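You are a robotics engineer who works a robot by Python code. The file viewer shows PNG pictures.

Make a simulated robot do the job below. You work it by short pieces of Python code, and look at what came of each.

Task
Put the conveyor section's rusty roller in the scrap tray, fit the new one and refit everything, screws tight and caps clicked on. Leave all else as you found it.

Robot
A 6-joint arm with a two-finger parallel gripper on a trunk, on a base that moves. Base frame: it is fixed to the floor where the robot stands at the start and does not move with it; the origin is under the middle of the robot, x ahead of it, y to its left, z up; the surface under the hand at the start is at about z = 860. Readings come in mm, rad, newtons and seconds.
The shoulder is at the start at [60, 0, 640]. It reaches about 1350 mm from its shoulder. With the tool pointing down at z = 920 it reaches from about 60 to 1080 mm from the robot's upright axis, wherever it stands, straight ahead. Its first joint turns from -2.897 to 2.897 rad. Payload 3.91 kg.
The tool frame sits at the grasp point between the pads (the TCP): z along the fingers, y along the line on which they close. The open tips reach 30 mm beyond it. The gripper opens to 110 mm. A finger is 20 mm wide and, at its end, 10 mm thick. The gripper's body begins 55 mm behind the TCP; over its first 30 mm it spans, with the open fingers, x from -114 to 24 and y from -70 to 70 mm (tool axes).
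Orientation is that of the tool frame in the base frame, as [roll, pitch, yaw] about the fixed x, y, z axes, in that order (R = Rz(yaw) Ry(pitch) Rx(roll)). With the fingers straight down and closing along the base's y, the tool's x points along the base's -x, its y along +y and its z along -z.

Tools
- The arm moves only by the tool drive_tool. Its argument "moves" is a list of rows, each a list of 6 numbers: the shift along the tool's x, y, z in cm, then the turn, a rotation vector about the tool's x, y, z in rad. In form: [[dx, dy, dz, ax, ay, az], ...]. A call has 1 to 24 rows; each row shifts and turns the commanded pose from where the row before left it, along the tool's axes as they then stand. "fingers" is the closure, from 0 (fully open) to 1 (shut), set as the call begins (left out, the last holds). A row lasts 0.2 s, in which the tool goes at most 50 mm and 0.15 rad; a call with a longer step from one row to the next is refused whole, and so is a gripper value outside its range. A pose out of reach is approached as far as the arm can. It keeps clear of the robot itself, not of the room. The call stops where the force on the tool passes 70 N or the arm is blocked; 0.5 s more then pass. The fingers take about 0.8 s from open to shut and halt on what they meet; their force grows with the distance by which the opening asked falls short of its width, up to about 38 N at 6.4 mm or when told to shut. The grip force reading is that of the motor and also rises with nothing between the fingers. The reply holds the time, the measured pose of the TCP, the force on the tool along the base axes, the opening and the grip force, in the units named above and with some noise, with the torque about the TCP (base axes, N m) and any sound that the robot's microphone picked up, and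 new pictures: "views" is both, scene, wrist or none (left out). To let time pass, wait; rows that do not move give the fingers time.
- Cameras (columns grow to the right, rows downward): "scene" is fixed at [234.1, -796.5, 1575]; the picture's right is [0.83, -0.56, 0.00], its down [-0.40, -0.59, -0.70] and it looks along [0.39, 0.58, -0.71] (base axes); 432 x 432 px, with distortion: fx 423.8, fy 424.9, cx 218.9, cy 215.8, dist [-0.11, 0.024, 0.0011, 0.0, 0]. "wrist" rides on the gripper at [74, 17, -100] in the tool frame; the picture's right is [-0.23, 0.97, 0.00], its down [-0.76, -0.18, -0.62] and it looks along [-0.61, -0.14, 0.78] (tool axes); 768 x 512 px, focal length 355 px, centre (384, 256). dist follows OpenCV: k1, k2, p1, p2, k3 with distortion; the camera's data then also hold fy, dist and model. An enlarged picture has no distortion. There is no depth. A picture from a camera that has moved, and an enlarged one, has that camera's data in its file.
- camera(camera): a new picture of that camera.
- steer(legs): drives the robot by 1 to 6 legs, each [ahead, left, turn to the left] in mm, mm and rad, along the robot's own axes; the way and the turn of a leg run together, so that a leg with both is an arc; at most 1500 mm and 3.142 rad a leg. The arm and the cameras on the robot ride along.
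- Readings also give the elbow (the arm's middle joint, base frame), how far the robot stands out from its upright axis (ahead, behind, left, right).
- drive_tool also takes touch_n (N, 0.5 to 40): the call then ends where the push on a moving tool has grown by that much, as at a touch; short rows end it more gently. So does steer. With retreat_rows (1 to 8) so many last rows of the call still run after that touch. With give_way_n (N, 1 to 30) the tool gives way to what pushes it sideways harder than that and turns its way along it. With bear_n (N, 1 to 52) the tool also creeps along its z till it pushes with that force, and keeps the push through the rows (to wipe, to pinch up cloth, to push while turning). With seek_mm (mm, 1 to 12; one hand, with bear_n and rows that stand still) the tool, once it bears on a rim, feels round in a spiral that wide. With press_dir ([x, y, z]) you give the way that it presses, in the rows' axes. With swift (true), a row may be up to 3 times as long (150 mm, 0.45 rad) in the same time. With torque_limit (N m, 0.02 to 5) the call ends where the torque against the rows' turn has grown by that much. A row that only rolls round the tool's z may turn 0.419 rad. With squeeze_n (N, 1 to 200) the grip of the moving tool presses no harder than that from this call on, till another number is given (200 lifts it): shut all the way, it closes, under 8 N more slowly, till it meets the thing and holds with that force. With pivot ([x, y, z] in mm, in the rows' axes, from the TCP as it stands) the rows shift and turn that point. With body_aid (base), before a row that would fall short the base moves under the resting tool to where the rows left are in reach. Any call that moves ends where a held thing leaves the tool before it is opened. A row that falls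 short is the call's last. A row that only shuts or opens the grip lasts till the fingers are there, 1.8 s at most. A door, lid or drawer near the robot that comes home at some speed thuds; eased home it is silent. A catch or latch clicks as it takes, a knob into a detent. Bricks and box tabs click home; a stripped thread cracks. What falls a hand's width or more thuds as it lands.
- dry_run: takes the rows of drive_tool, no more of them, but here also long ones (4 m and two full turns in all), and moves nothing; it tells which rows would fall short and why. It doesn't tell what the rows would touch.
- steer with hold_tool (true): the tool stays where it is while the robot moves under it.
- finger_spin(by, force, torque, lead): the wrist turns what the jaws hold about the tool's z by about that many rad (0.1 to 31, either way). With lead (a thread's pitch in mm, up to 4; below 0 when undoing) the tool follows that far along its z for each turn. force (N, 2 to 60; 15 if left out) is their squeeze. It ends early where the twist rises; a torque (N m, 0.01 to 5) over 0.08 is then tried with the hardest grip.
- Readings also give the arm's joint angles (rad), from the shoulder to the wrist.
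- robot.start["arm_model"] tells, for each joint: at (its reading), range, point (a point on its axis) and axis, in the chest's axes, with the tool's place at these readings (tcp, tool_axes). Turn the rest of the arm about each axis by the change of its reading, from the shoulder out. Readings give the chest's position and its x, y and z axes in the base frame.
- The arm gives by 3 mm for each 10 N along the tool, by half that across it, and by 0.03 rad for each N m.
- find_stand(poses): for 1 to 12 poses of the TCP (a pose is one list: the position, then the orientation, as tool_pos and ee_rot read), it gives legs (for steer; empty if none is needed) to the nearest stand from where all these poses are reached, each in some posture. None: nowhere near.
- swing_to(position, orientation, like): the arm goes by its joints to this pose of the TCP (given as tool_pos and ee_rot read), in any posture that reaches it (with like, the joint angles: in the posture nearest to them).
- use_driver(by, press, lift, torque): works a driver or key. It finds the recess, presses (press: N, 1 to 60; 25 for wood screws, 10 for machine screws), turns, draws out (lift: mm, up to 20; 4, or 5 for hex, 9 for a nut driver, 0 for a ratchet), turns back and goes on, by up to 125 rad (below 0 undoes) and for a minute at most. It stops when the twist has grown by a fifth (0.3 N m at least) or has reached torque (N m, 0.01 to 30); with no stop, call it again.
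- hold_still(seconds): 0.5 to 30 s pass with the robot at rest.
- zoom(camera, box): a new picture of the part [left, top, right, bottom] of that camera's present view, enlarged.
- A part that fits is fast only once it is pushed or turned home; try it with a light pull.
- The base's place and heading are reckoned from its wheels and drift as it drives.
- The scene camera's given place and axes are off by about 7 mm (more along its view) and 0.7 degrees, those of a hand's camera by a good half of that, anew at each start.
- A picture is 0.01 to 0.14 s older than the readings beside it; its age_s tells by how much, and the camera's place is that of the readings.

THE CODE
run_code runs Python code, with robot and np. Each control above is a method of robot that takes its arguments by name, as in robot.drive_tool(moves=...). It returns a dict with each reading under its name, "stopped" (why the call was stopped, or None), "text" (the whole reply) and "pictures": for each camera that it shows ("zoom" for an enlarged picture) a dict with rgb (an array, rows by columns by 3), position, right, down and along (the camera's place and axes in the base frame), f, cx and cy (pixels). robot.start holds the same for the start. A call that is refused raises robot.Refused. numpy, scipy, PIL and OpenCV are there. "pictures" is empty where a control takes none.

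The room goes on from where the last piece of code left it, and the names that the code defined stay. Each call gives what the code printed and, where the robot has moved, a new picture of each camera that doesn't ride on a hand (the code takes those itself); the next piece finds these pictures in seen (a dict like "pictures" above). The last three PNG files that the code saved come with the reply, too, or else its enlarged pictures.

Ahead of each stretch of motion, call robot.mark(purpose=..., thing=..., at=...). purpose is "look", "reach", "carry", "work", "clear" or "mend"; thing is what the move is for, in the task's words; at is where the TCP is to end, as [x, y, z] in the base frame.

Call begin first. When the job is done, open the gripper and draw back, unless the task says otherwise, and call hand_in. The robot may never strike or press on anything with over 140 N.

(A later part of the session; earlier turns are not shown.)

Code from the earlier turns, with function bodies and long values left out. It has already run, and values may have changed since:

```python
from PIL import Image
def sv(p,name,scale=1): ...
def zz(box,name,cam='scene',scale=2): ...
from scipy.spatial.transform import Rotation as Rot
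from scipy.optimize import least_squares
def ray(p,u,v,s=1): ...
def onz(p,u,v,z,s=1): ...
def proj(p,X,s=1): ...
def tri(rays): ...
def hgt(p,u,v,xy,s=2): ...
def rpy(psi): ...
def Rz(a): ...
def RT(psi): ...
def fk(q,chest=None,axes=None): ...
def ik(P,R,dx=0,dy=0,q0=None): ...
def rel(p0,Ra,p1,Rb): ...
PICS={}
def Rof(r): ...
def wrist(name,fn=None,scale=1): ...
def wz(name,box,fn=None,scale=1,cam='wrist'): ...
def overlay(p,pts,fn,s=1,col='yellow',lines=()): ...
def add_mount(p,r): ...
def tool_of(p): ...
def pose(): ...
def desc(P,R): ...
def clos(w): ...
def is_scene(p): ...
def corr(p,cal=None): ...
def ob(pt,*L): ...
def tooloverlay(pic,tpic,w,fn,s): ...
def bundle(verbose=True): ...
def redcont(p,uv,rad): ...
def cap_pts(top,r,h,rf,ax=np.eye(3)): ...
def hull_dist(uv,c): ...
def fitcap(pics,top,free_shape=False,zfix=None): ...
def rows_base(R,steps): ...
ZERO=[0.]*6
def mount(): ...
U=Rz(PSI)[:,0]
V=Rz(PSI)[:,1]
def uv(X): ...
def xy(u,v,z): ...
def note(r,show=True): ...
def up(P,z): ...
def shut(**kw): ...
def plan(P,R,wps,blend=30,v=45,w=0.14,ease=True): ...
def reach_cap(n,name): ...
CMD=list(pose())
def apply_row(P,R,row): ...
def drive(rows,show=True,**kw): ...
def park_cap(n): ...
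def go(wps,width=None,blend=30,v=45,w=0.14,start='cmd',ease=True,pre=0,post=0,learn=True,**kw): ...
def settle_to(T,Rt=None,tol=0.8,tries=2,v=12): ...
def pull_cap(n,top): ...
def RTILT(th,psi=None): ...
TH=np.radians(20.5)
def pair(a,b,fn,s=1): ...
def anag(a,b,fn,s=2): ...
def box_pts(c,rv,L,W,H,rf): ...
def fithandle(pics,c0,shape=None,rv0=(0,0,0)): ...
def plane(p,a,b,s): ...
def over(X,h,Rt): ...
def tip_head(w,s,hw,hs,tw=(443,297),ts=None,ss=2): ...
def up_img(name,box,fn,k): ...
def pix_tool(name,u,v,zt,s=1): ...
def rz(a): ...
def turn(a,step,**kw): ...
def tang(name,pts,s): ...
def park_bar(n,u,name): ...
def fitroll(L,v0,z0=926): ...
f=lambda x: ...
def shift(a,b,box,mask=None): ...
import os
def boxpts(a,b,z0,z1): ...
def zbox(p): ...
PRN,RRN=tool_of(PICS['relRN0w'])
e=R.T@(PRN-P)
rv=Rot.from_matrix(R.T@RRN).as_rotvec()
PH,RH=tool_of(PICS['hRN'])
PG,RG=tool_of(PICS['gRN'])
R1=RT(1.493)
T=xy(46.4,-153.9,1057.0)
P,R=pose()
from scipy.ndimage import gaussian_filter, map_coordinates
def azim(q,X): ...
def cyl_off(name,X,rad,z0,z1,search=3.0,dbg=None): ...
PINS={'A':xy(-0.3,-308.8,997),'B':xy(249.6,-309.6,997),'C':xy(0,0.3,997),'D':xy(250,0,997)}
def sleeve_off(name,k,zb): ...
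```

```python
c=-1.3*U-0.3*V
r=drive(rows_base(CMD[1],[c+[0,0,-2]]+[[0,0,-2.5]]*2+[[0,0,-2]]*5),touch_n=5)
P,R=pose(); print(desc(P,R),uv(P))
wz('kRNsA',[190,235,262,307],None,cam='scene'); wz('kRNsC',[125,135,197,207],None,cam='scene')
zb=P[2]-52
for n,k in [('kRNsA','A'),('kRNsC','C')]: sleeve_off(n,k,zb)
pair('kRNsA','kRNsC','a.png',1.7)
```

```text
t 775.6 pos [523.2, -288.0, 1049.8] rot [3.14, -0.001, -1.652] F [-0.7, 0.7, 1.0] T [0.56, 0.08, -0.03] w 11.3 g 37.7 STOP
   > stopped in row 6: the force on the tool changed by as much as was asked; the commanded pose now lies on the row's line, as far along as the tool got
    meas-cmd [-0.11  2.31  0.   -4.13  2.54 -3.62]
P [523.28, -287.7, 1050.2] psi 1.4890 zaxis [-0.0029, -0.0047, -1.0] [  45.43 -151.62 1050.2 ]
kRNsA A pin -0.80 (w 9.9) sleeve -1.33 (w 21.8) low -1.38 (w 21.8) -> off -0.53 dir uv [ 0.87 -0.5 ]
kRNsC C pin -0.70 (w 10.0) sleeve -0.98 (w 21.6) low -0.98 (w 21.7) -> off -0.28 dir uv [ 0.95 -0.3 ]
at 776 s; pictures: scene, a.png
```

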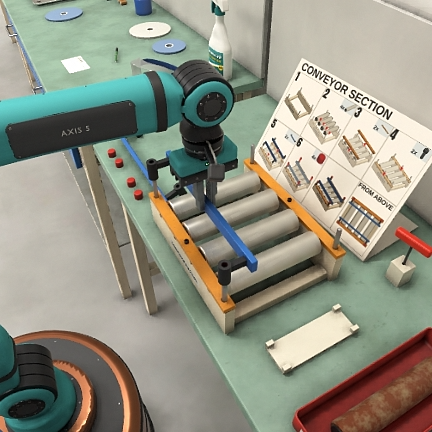

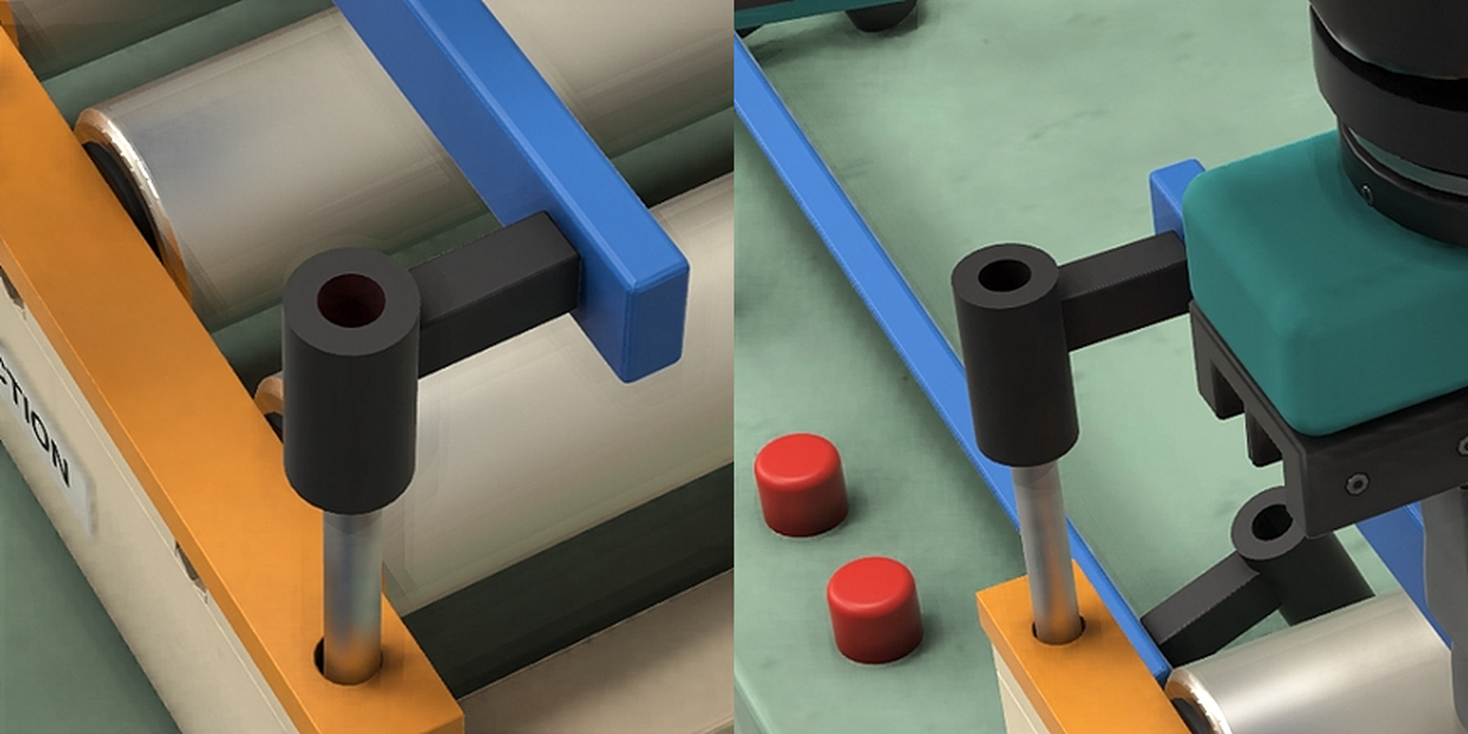

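```python
def ring_fit(name,X0,rad,angs,zfix,search=2.0,it=2):
    """fit the horizontal centre of a circle of radius rad at height zfix, by colour edges; angs relative to the direction toward the camera"""
    q=corr(PICS[name]); im=gaussian_filter(q['rgb'].astype(float),(0.7,0.7,0)); X=np.array(X0,float); X[2]=zfix
    for _ in range(it):
        h=q['position']-X; a0=np.arctan2(h[1],h[0]); A=[];b=[];w=[]
        for a in angs:
            n=np.array([np.cos(a0+a),np.sin(a0+a),0]); ss=np.arange(-search,search,0.05)
            px=np.array(proj(q,X+np.outer(rad+ss,n)))
            v=np.stack([map_coordinates(im[...,c],[px[:,1],px[:,0]],order=1) for c in range(3)],1)
            g=gaussian_filter(np.linalg.norm(np.gradient(v,axis=0),axis=1),2); A.append(np.r_[n[:2]]); b.append(ss[np.argmax(g)])
        A=np.array(A);b=np.array(b)
        s=least_squares(lambda x:A@x-b,[0,0],loss='cauchy',f_scale=.25); X[:2]+=s.x; search=1.2
    return X,float(np.median(np.abs(s.fun)))
up_img('gRNsC',(100,100,260,400),'t.png',3); a=np.asarray(Image.open('t.png')); up_img('kRNsC',(100,100,260,400),'t.png',3); b=np.asarray(Image.open('t.png'))
up_img('gRNsA',(130,130,290,430),'t.png',3); c=np.asarray(Image.open('t.png')); up_img('kRNsA',(130,130,290,430),'t.png',3); d=np.asarray(Image.open('t.png'))
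os.remove('t.png'); Image.fromarray(np.hstack([a,b,c,d])).save('a.png')
print(zbox(PICS['gRNsC']),zbox(PICS['gRNsA']))
```

```text
[134.4 149.5 207.  222.1] [194.8 254.9 267.4 327.6]
at 776 s; pictures: a.png
```

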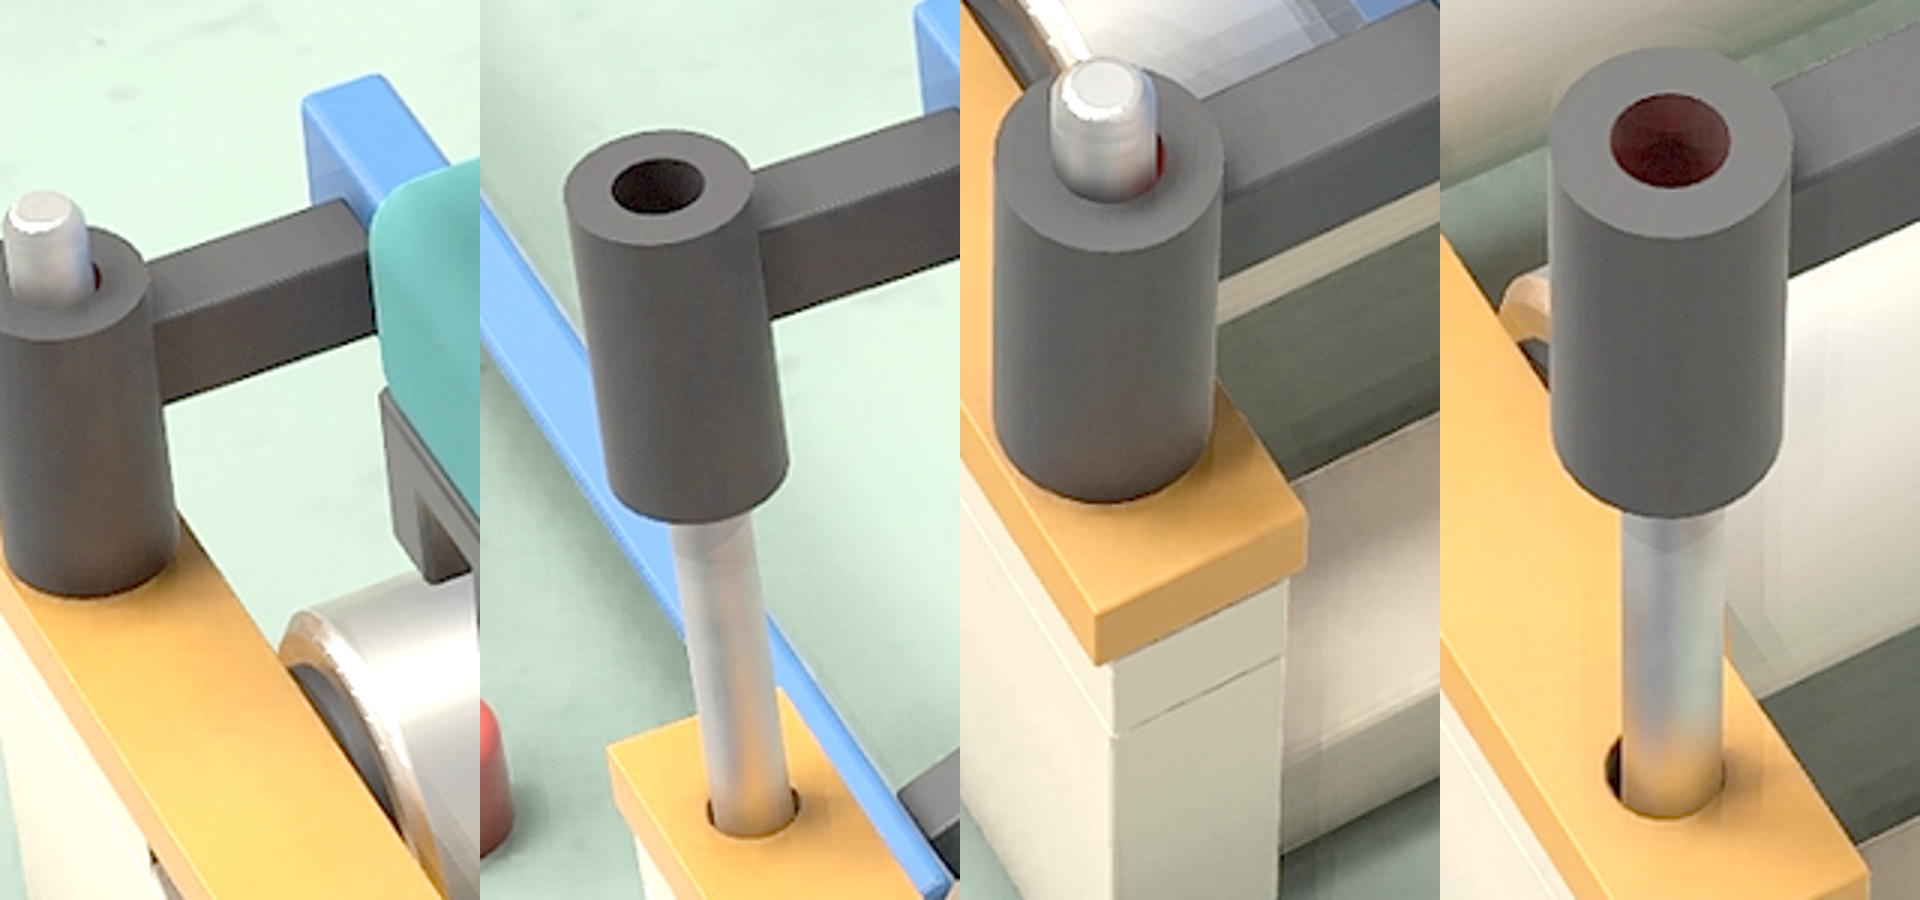

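```python
PT={'C':onz(corr(PICS['gRNsC']),114.7,168.7,997),'A':onz(corr(PICS['gRNsA']),178,159,997)}
angs=np.radians(np.arange(-80,81,8))
for k in 'AC':
    print(k,'pin top',uv(PT[k]))
    X,res=ring_fit('gRNs'+k,PT[k],11,angs,943.0,3); print('  seated bottom rim at 943',uv(X)-uv(PT[k]),res)
    for n,z in [('hRNs',1003.4),('kRNs',997),('kRNs',996)]:
        X,res=ring_fit(n+k,PT[k],11,angs,z,4); print('  ',n,z,uv(X)-uv(PT[k]),res)
for i in range(3): print(uv(pose()[0]))
r0=robot.hold_still(seconds=0.5) if False else None
wz('kRN',[300,100,540,260],None); anag('hRN','kRN','b.png',1.5)
```

```text
A pin top [  -1.29 -309.31  997.  ]
  seated bottom rim at 943 [  0.18   0.52 -54.  ] 0.02329740218118988
   hRNs 1003.4 [ 0.09 -0.03  6.4 ] 0.042768550576136856
   kRNs 997 [0.86 2.98 0.  ] 0.04182334281357836
   kRNs 996 [ 1.2   3.59 -1.  ] 0.02774703680143739
C pin top [ -0.27   0.07 997.  ]
  seated bottom rim at 943 [ -0.36   0.61 -54.  ] 0.07672552564820781
   hRNs 1003.4 [-0.85 -0.78  6.4 ] 0.07036382868745097
   kRNs 997 [-0.06  2.46  0.  ] 0.05135441307052796
   kRNs 996 [ 0.29  3.67 -1.  ] 0.04977626316218023
[  45.43 -151.62 1050.2 ]
[  45.43 -151.62 1050.2 ]
[  45.43 -151.62 1050.2 ]
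at 776 s; pictures: b.png
```

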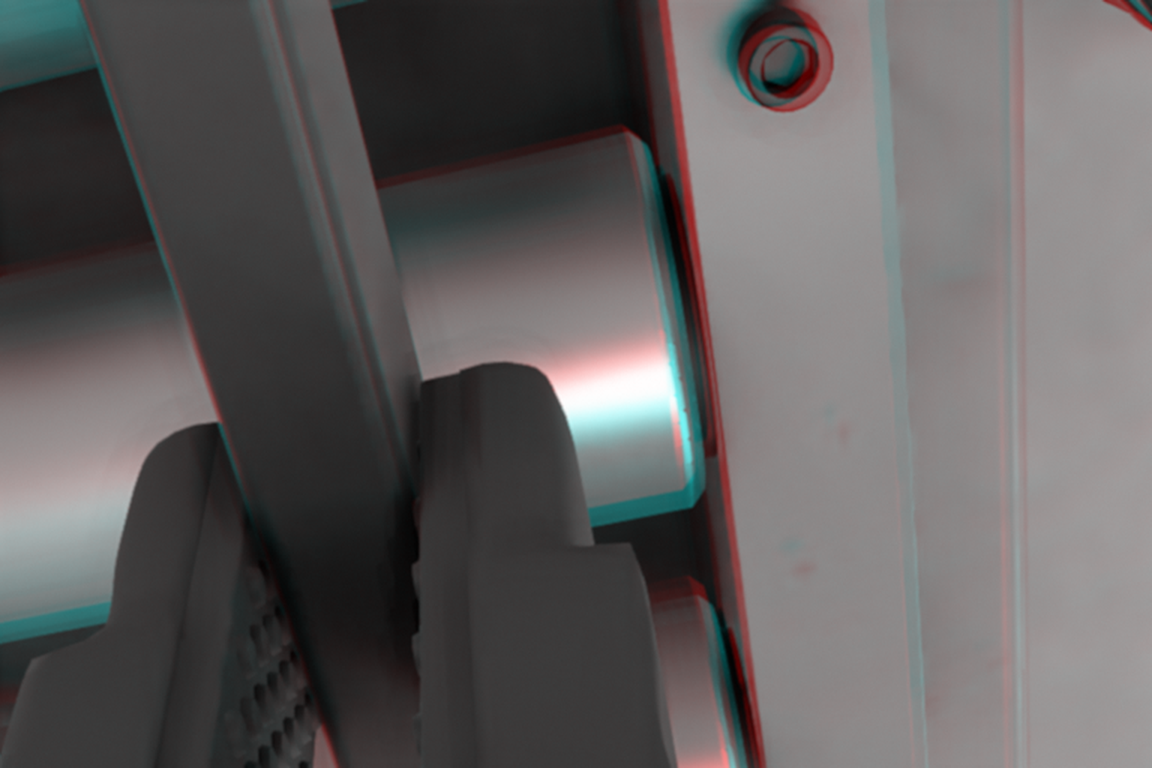

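```python
c=-0.1*U-2.3*V
r=drive(rows_base(CMD[1],[c*0.6+[0,0,1.0],c*0.4+[0,0,0]]+[[0,0,-1.5]]*3+[[0,0,-2.5]]*3),touch_n=6)
P,R=pose(); print(desc(P,R),uv(P))
wz('lRNsA',[190,235,262,307],None,cam='scene'); wz('lRNsC',[125,135,197,207],None,cam='scene')
for k in 'AC':
    X,res=ring_fit('lRNs'+k,PT[k],11,angs,P[2]-53.2,4); print(k,uv(X)-uv(PT[k]),res)
pair('lRNsA','lRNsC','a.png',1.7)
```

```text
t 777.6 pos [523.2, -290.3, 1038.9] rot [3.138, -0.003, -1.652] F [-0.5, -0.8, -1.5] T [0.02, -0.02, 0.04] w 11.3 g 38.1 
    meas-cmd [ 0.19  2.13 -0.07 -3.1   4.33 -2.24]
P [523.3, -290.17, 1039.13] psi 1.4904 zaxis [-0.0047, -0.0036, -1.0] [  45.65 -154.08 1039.13]
A [  0.75   0.88 -11.07] 0.031134113979650907
C [  0.19   0.4  -11.07] 0.04132074560560644
at 778 s; pictures: scene, a.png
```

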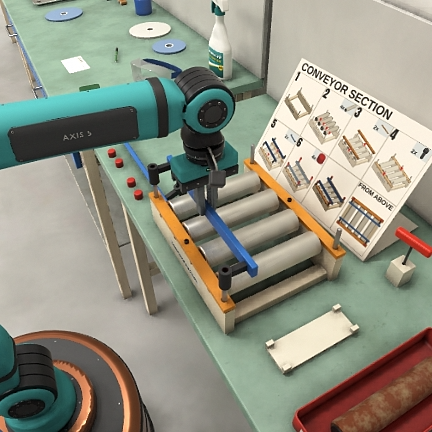

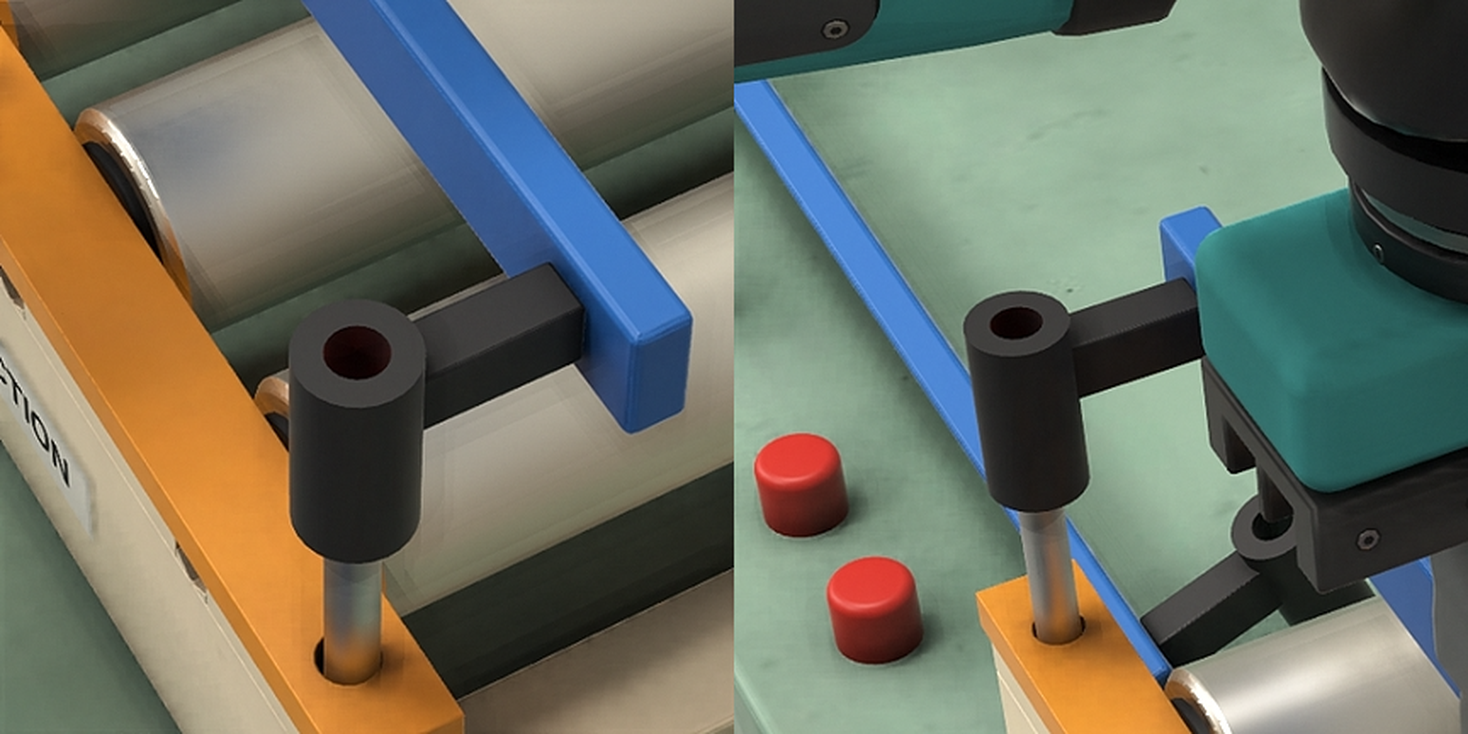

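```python
r=drive(rows_base(CMD[1],[[0,0,-5]]*7+[[0,0,-2.5]]*5),touch_n=7)
P,R=pose(); print(desc(P,R),uv(P))
wz('mRNsA',[195,255,267,327],None,cam='scene'); wz('mRNsC',[135,150,207,222],None,cam='scene')
anag('gRNsA','mRNsA','a.png',1.7); anag('gRNsC','mRNsC','b.png',1.7)
```

```text
t 780.7 pos [523.6, -288.2, 995.5] rot [3.138, -0.004, -1.65] F [-0.2, -0.7, 1.4] T [0.0, 0.03, -0.06] w 11.3 g 38.5 STOP
   > stopped in row 12: the force on the tool changed by as much as was asked; the commanded pose now lies on the row's line, as far along as the tool got
    meas-cmd [ 0.37  2.38  0.   -4.73  4.11 -1.63]
P [523.48, -289.92, 996.12] psi 1.4910 zaxis [-0.0045, -0.0053, -1.0] [  45.81 -153.82  996.12]
at 781 s; pictures: scene, a.png, b.png
```

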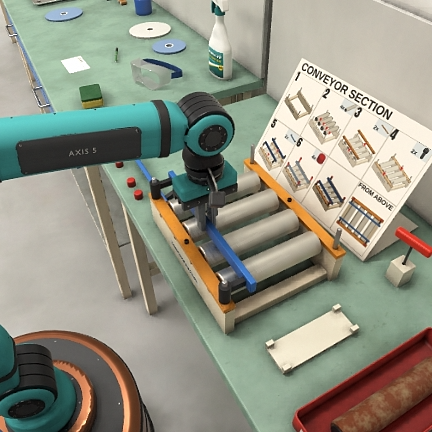

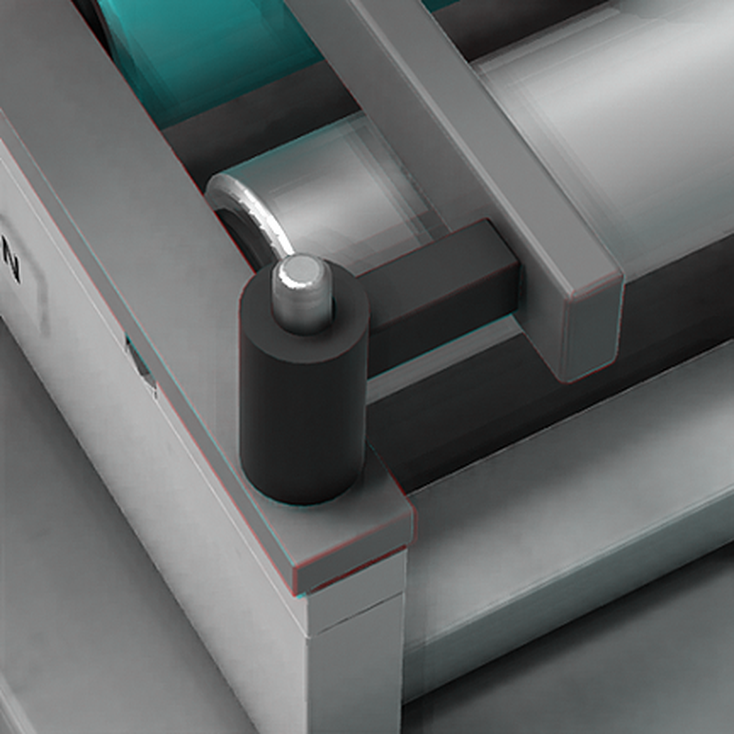

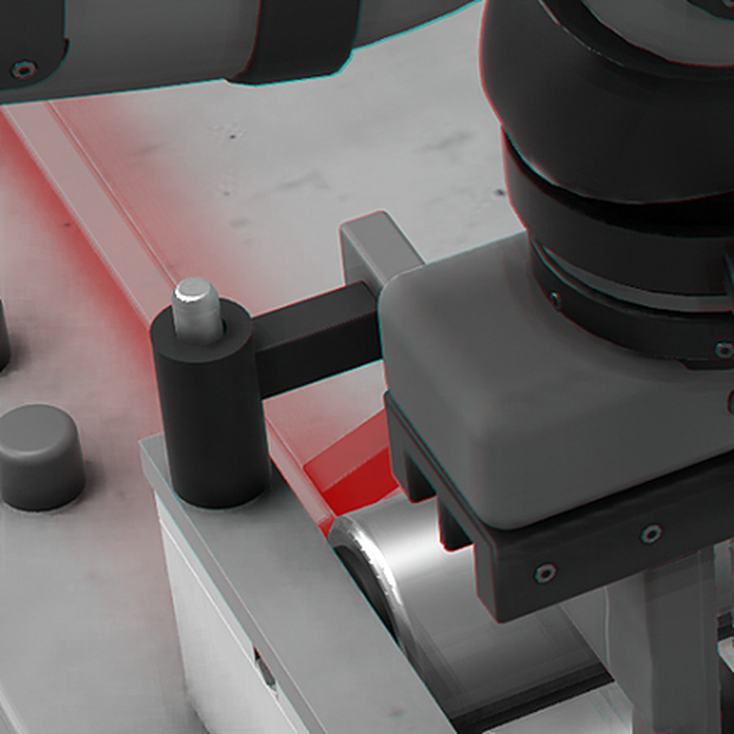

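```python
P,R=pose()
robot.mark(purpose='clear',thing='near guide rail',at=(P+[0,0,60]).tolist())
r=drive([ZERO],fingers=clos(25))
PRF,RRF=tool_of(PICS['relRFf']); Rt=RTILT(-TH,1.493); print(desc(PRF,RRF),desc(PRF,Rt))
CMD[0],CMD[1]=pose()
robot.mark(purpose='reach',thing='far guide rail',at=PRF.tolist())
pre=PRF-38*Rt[:,2]
r=go([(P+[0,0,35],RT(1.492),25),(P+[0,0,64]+20*V,RT(1.492)),(xy(30,70,1062),RTILT(-TH*0.45,1.493)),(xy(-2,200,1000),Rt),(PRF-62*Rt[:,2],Rt),(pre,Rt,15)],blend=25)
wrist('aRFf','a.png',1)
wz('aRFs',[115,130,187,202],None,cam='scene'); anag('relRF1','aRFs','b.png',2)
P,R=pose(); print('err tool',R.T@(PRF-P),'rot',Rot.from_matrix(R.T@RRF).as_rotvec()*1000)
anag('relRF0','relRF1','c.png',2)
```

```text
t 781.2 pos [522.9, -290.7, 995.4] rot [3.136, -0.004, -1.65] F [-0.2, 0.1, -0.2] T [-0.01, 0.01, 0.0] w 25.3 g 0.0 
   > mean force: [-0.07, -0.11, 0.1]
    meas-cmd [ 0.69  1.28 -0.06 -3.7   5.77 -1.48]
P [533.1, 74.18, 898.07] psi 1.4928 zaxis [0.3506, -0.0244, -0.9362] P [533.1, 74.18, 898.07] psi 1.4930 zaxis [0.3491, -0.0273, -0.9367]
t 785.1 pos [520.3, 76.8, 933.5] rot [-2.78, 0.001, -1.647] F [0.1, 0.2, 0.4] T [0.01, 0.0, 0.0] w 25.3 g 0.0 
    meas-cmd [-0.29  1.39  0.31  2.09 -2.83  3.64]
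  rows 15 P [519.55, 76.6, 933.97] psi 1.4966 zaxis [0.3519, -0.0241, -0.9357] uv [ 13.33 211.28 933.97]
err tool [ 1.49 -0.16 38.42] rot [-1.34  0.48  3.88]
at 785 s; pictures: scene, a.png, b.png, c.png
```

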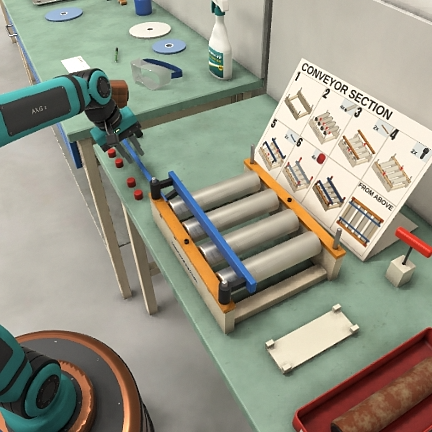

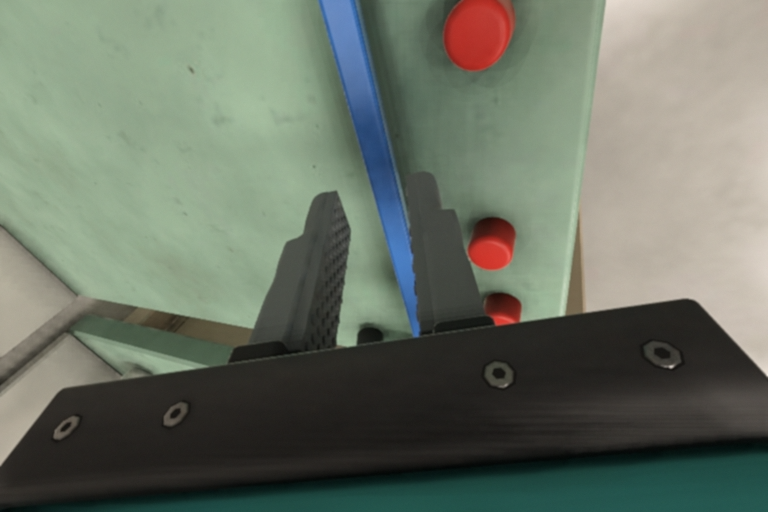

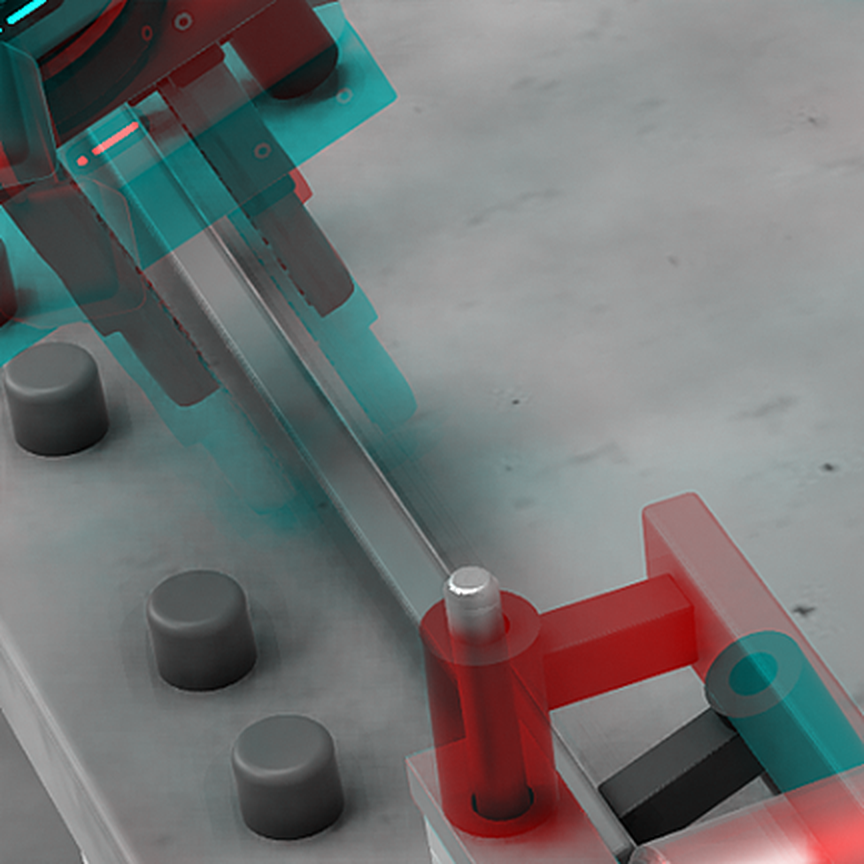

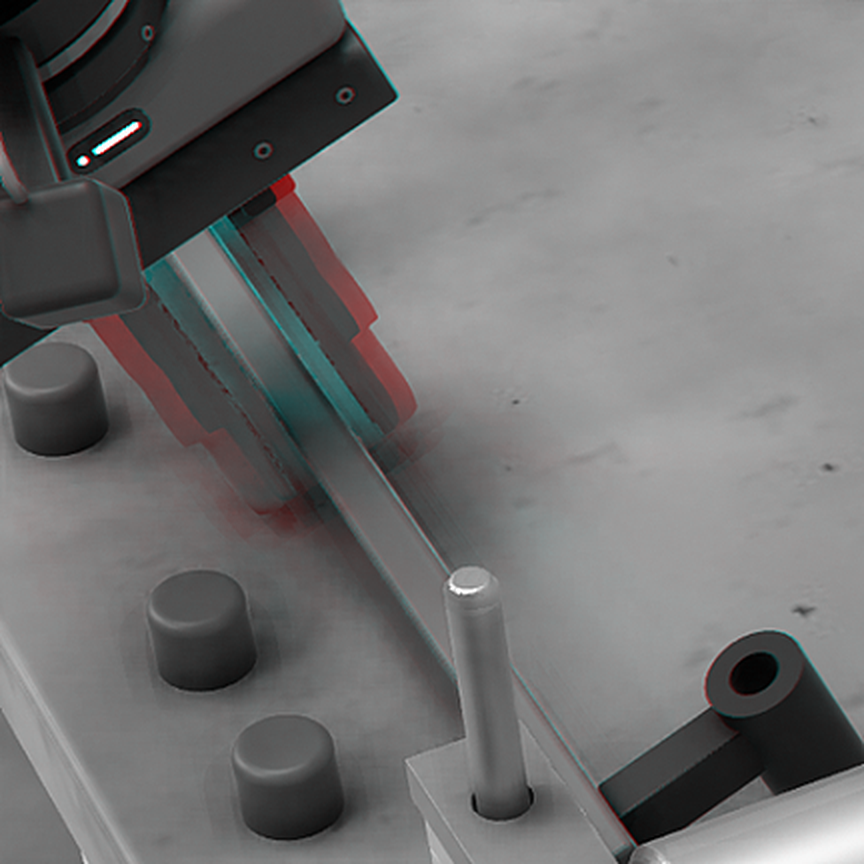

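```python
q=corr(PICS['mRNsC']); print('near rail end',uv(onz(q,341,222,993,1.7)),uv(onz(q,384,211,993,1.7)))
Tg=PRF-0.5*Rt[:,2]
e=R.T@(PRF-P)
r=go([(Tg+0.5*e[0]*R[:,0],Rt)],v=12,learn=False,touch_n=6,ease=False)
P,R=pose(); print('err tool',R.T@(PRF-P),'rot',Rot.from_matrix(R.T@RRF).as_rotvec()*1000)
wrist('bRFf'); anag('relRFf','bRFf','a.png',1.5)
wz('bRFs',[115,130,187,202],None,cam='scene'); anag('relRF1','bRFs','b.png',2)
```

```text
near rail end [ 37.05   9.57 993.  ] [ 46.7    8.45 993.  ]
t 787.1 pos [534.5, 72.3, 896.5] rot [-2.78, 0.001, -1.647] F [0.1, 0.8, -0.1] T [-0.01, -0.01, 0.0] w 25.3 g 0.0 
    meas-cmd [ 0.92 -1.08 -2.18  0.59 -0.89  3.48]
  rows 4 P [533.79, 72.36, 896.36] psi 1.4965 zaxis [0.3501, -0.0255, -0.9364] uv [ 27.86 208.17 896.36]
err tool [-1.76  0.17 -1.89] rot [ 0.48 -1.12  4.3 ]
at 787 s; pictures: scene, a.png, b.png
```

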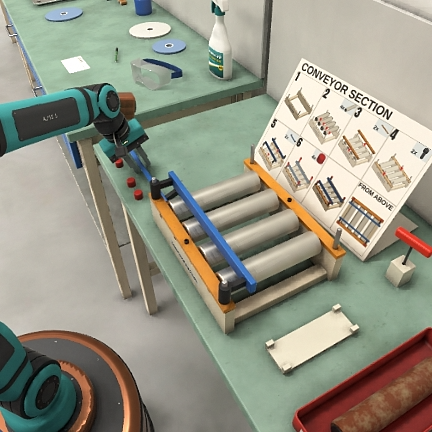

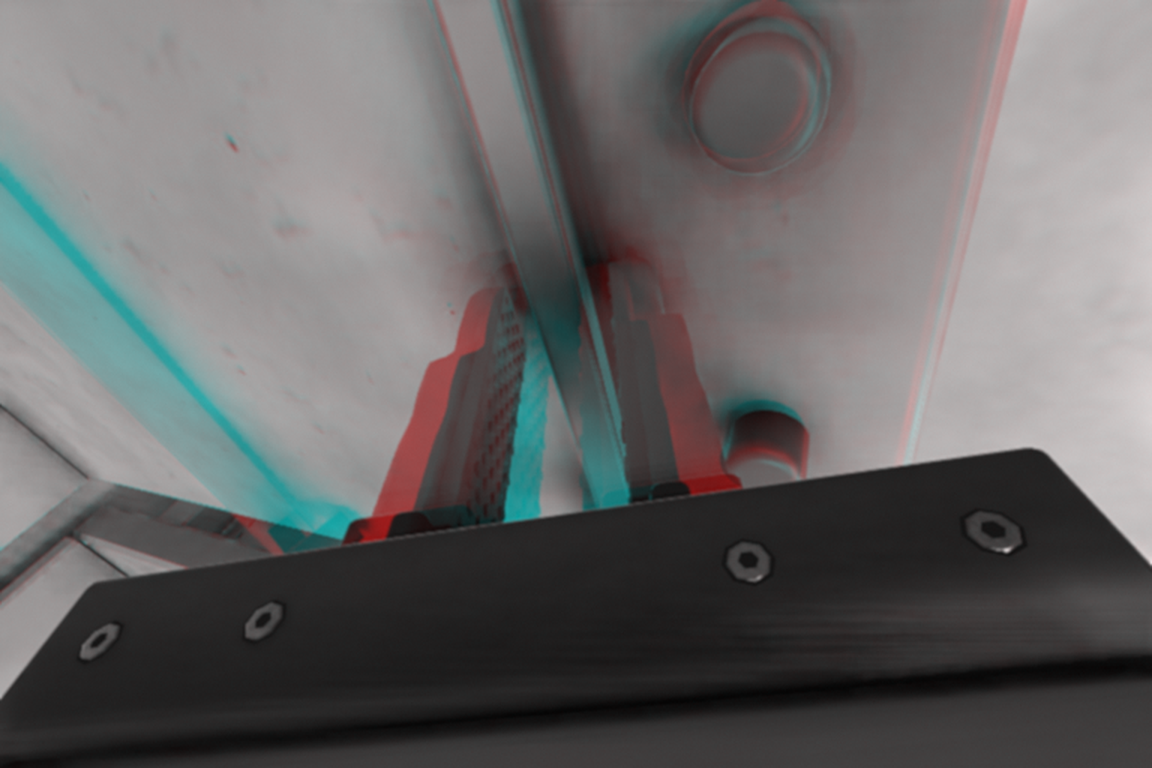

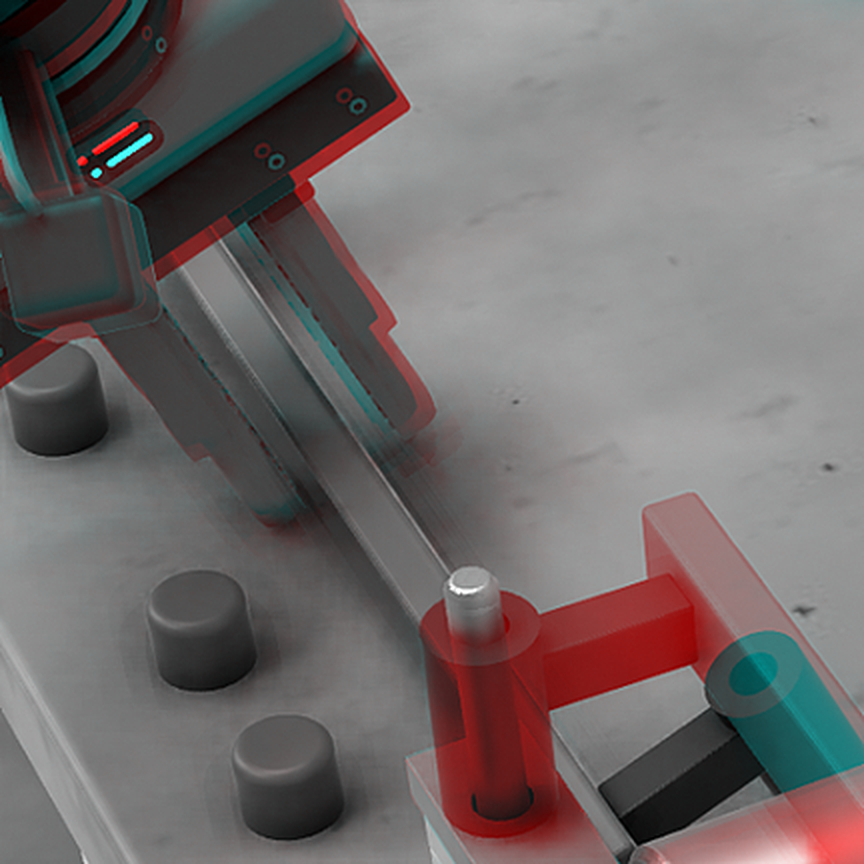

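```python
r=drive([[0,0,-0.08,0,0,0]]+[ZERO]*3,fingers=1.0)
P,R=pose(); eg=R.T@(PRF-P); print('err tool',eg,'rot',Rot.from_matrix(R.T@RRF).as_rotvec()*1000, 'w',r['gripper_width'])
wrist('cRFf'); anag('relRFf','cRFf','c.png',1.5)
PG,RG=tool_of(PICS['gRF']); print(desc(PG,RG),uv(PG)); PH,RH=tool_of(PICS['hRF']); print(desc(PH,RH),uv(PH))
if 10.5<r['gripper_width']<12.5:
    R1=RT(1.493); T=xy(203.0,-154.2+eg[0],1058.0+eg[2])
    robot.mark(purpose='carry',thing='far guide rail onto its pins',at=(T+[0,0,-60.5]).tolist())
    r=go([(CMD[0]+[0,0,30]+4*U+5*V,None,20),(xy(50,216,1010),RTILT(-TH*0.5,1.493)),(xy(80,185,1088),R1),(xy(196,-140,1088),R1),(T+[0,0,12],R1,20),(T,R1,8)],blend=22,v=42)
    wz('jRFsB',[305,190,377,262],None,cam='scene'); wz('jRFsD',[220,105,292,177],None,cam='scene')
    pair('jRFsB','jRFsD','a.png',1.7)
    wz('jRF',[240,100,480,260],None); anag('hRF','jRF','b.png',1.5)
```

```text
t 788.3 pos [534.1, 73.7, 895.8] rot [-2.776, -0.003, -1.646] F [-0.6, -0.3, 0.0] T [-0.02, 0.04, 0.01] w 11.2 g 37.9 
   > mean force: [-0.19, -0.1, 0.28]
    meas-cmd [ 0.53 -1.38 -2.87 -2.9  -6.32  4.02]
err tool [-2.08 -0.42 -1.61] rot [-5.2  -3.79  5.89] w 11.2
P [680.19, -302.07, 997.83] psi 1.4927 zaxis [0.0019, -0.0001, -1.0] [ 202.98 -153.72  997.83]
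P [678.29, -303.27, 1057.43] psi 1.4924 zaxis [-0.0014, 0.0009, -1.0] [ 201.18 -155.06 1057.43]
t 793.2 pos [679.7, -304.3, 1057.3] rot [-3.136, 0.0, -1.646] F [0.0, 0.0, -2.4] T [-0.03, 0.01, -0.04] w 11.2 g 38.5 
    meas-cmd [-2.9  -1.03  1.32 -1.97 -2.14  4.04]
  rows 19 P [677.11, -305.65, 1057.71] psi 1.4970 zaxis [0.0021, -0.002, -1.0] uv [ 200.19 -157.53 1057.71]
at 793 s; pictures: scene, c.png, a.png, b.png
```

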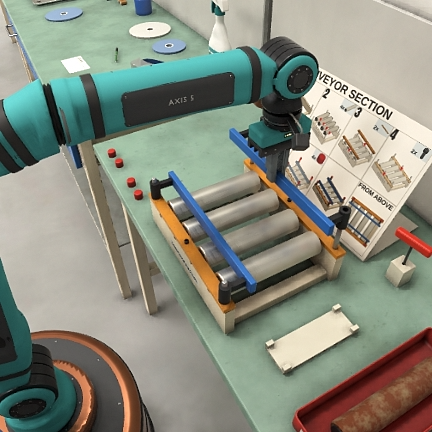

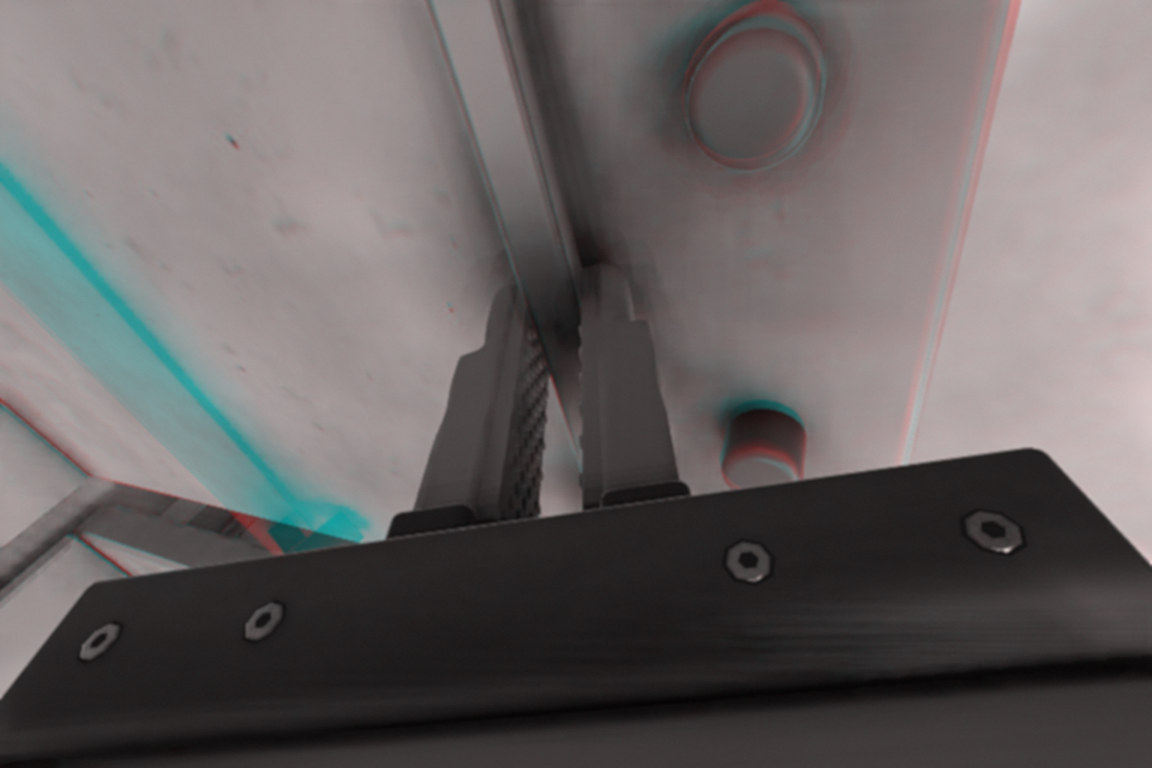

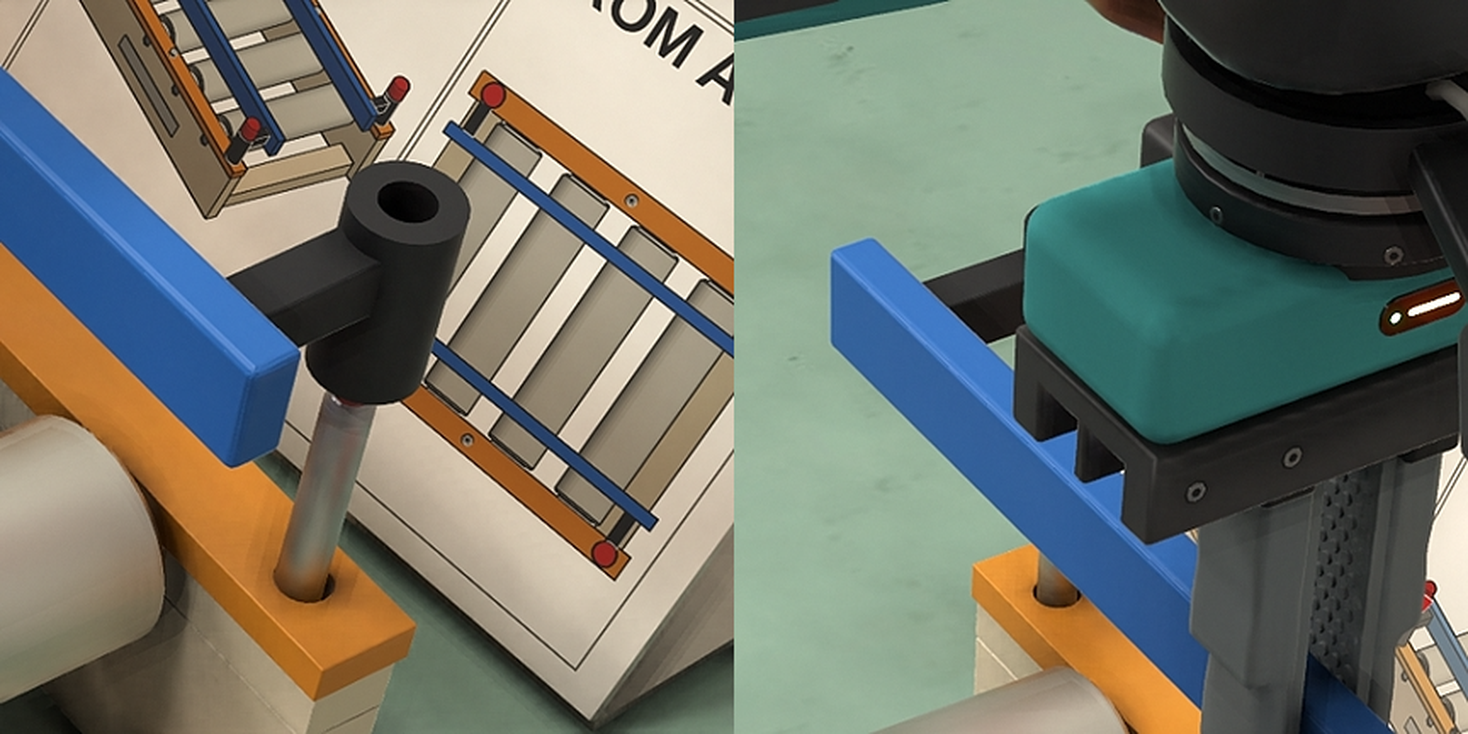

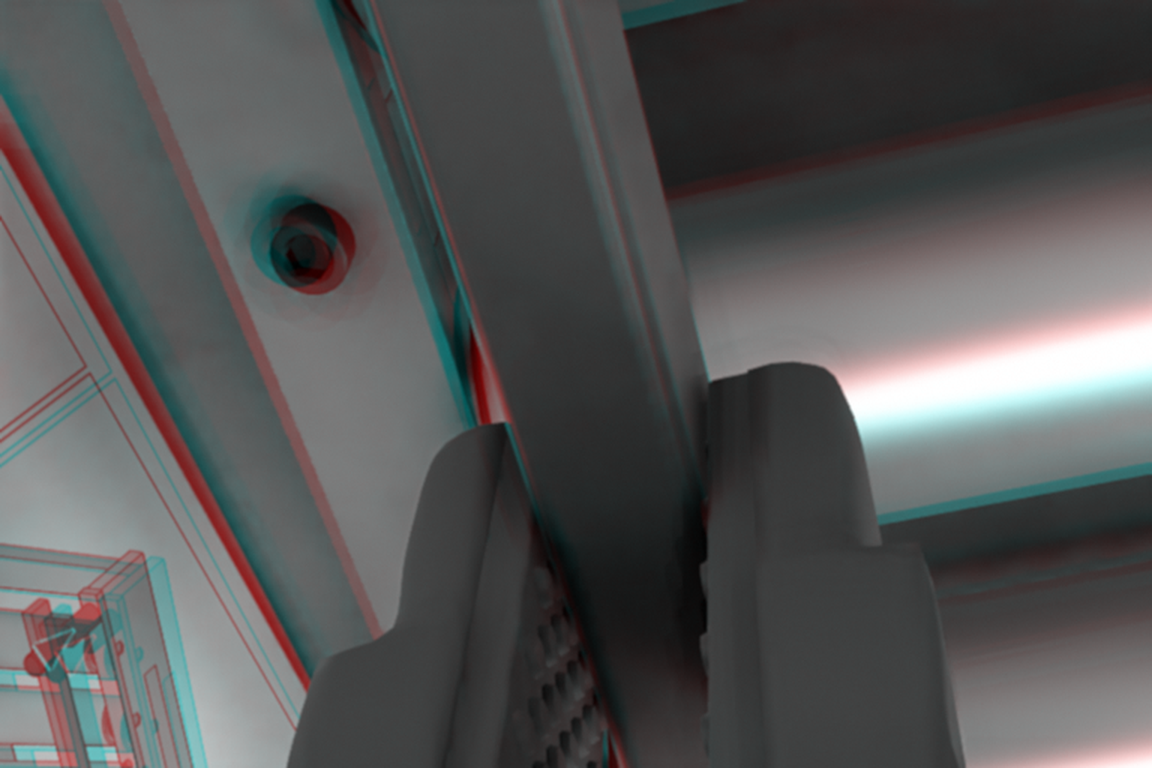

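```python
print(zbox(PICS['gRFsB']),zbox(PICS['gRFsD']),zbox(PICS['hRFsD']),zbox(PICS['gRF']))
pair('gRFsB','gRFsD','a.png',1.7)
anag('hRFsD','jRFsD','b.png',2); anag('hRFsB','jRFsB','c.png',2)
for n,k in [('hRFsB','B'),('jRFsB','B')]: sleeve_off(n,k,1004)
```

```text
[295.3 209.3 369.4 283.4] [222.  129.4 302.8 210.1] [219.9 104.  293.  177.1] [240.1 100.1 479.9 260. ]
hRFsB B pin -0.53 (w 9.9) sleeve -2.50 (w 25.0) low -2.33 (w 24.6) -> off -1.97 dir uv [ 0.62 -0.78]
jRFsB B pin -0.50 (w 10.0) sleeve 1.72 (w 18.2) low -2.05 (w 25.9) -> off 2.22 dir uv [ 0.62 -0.78]
at 793 s; pictures: a.png, b.png, c.png
```

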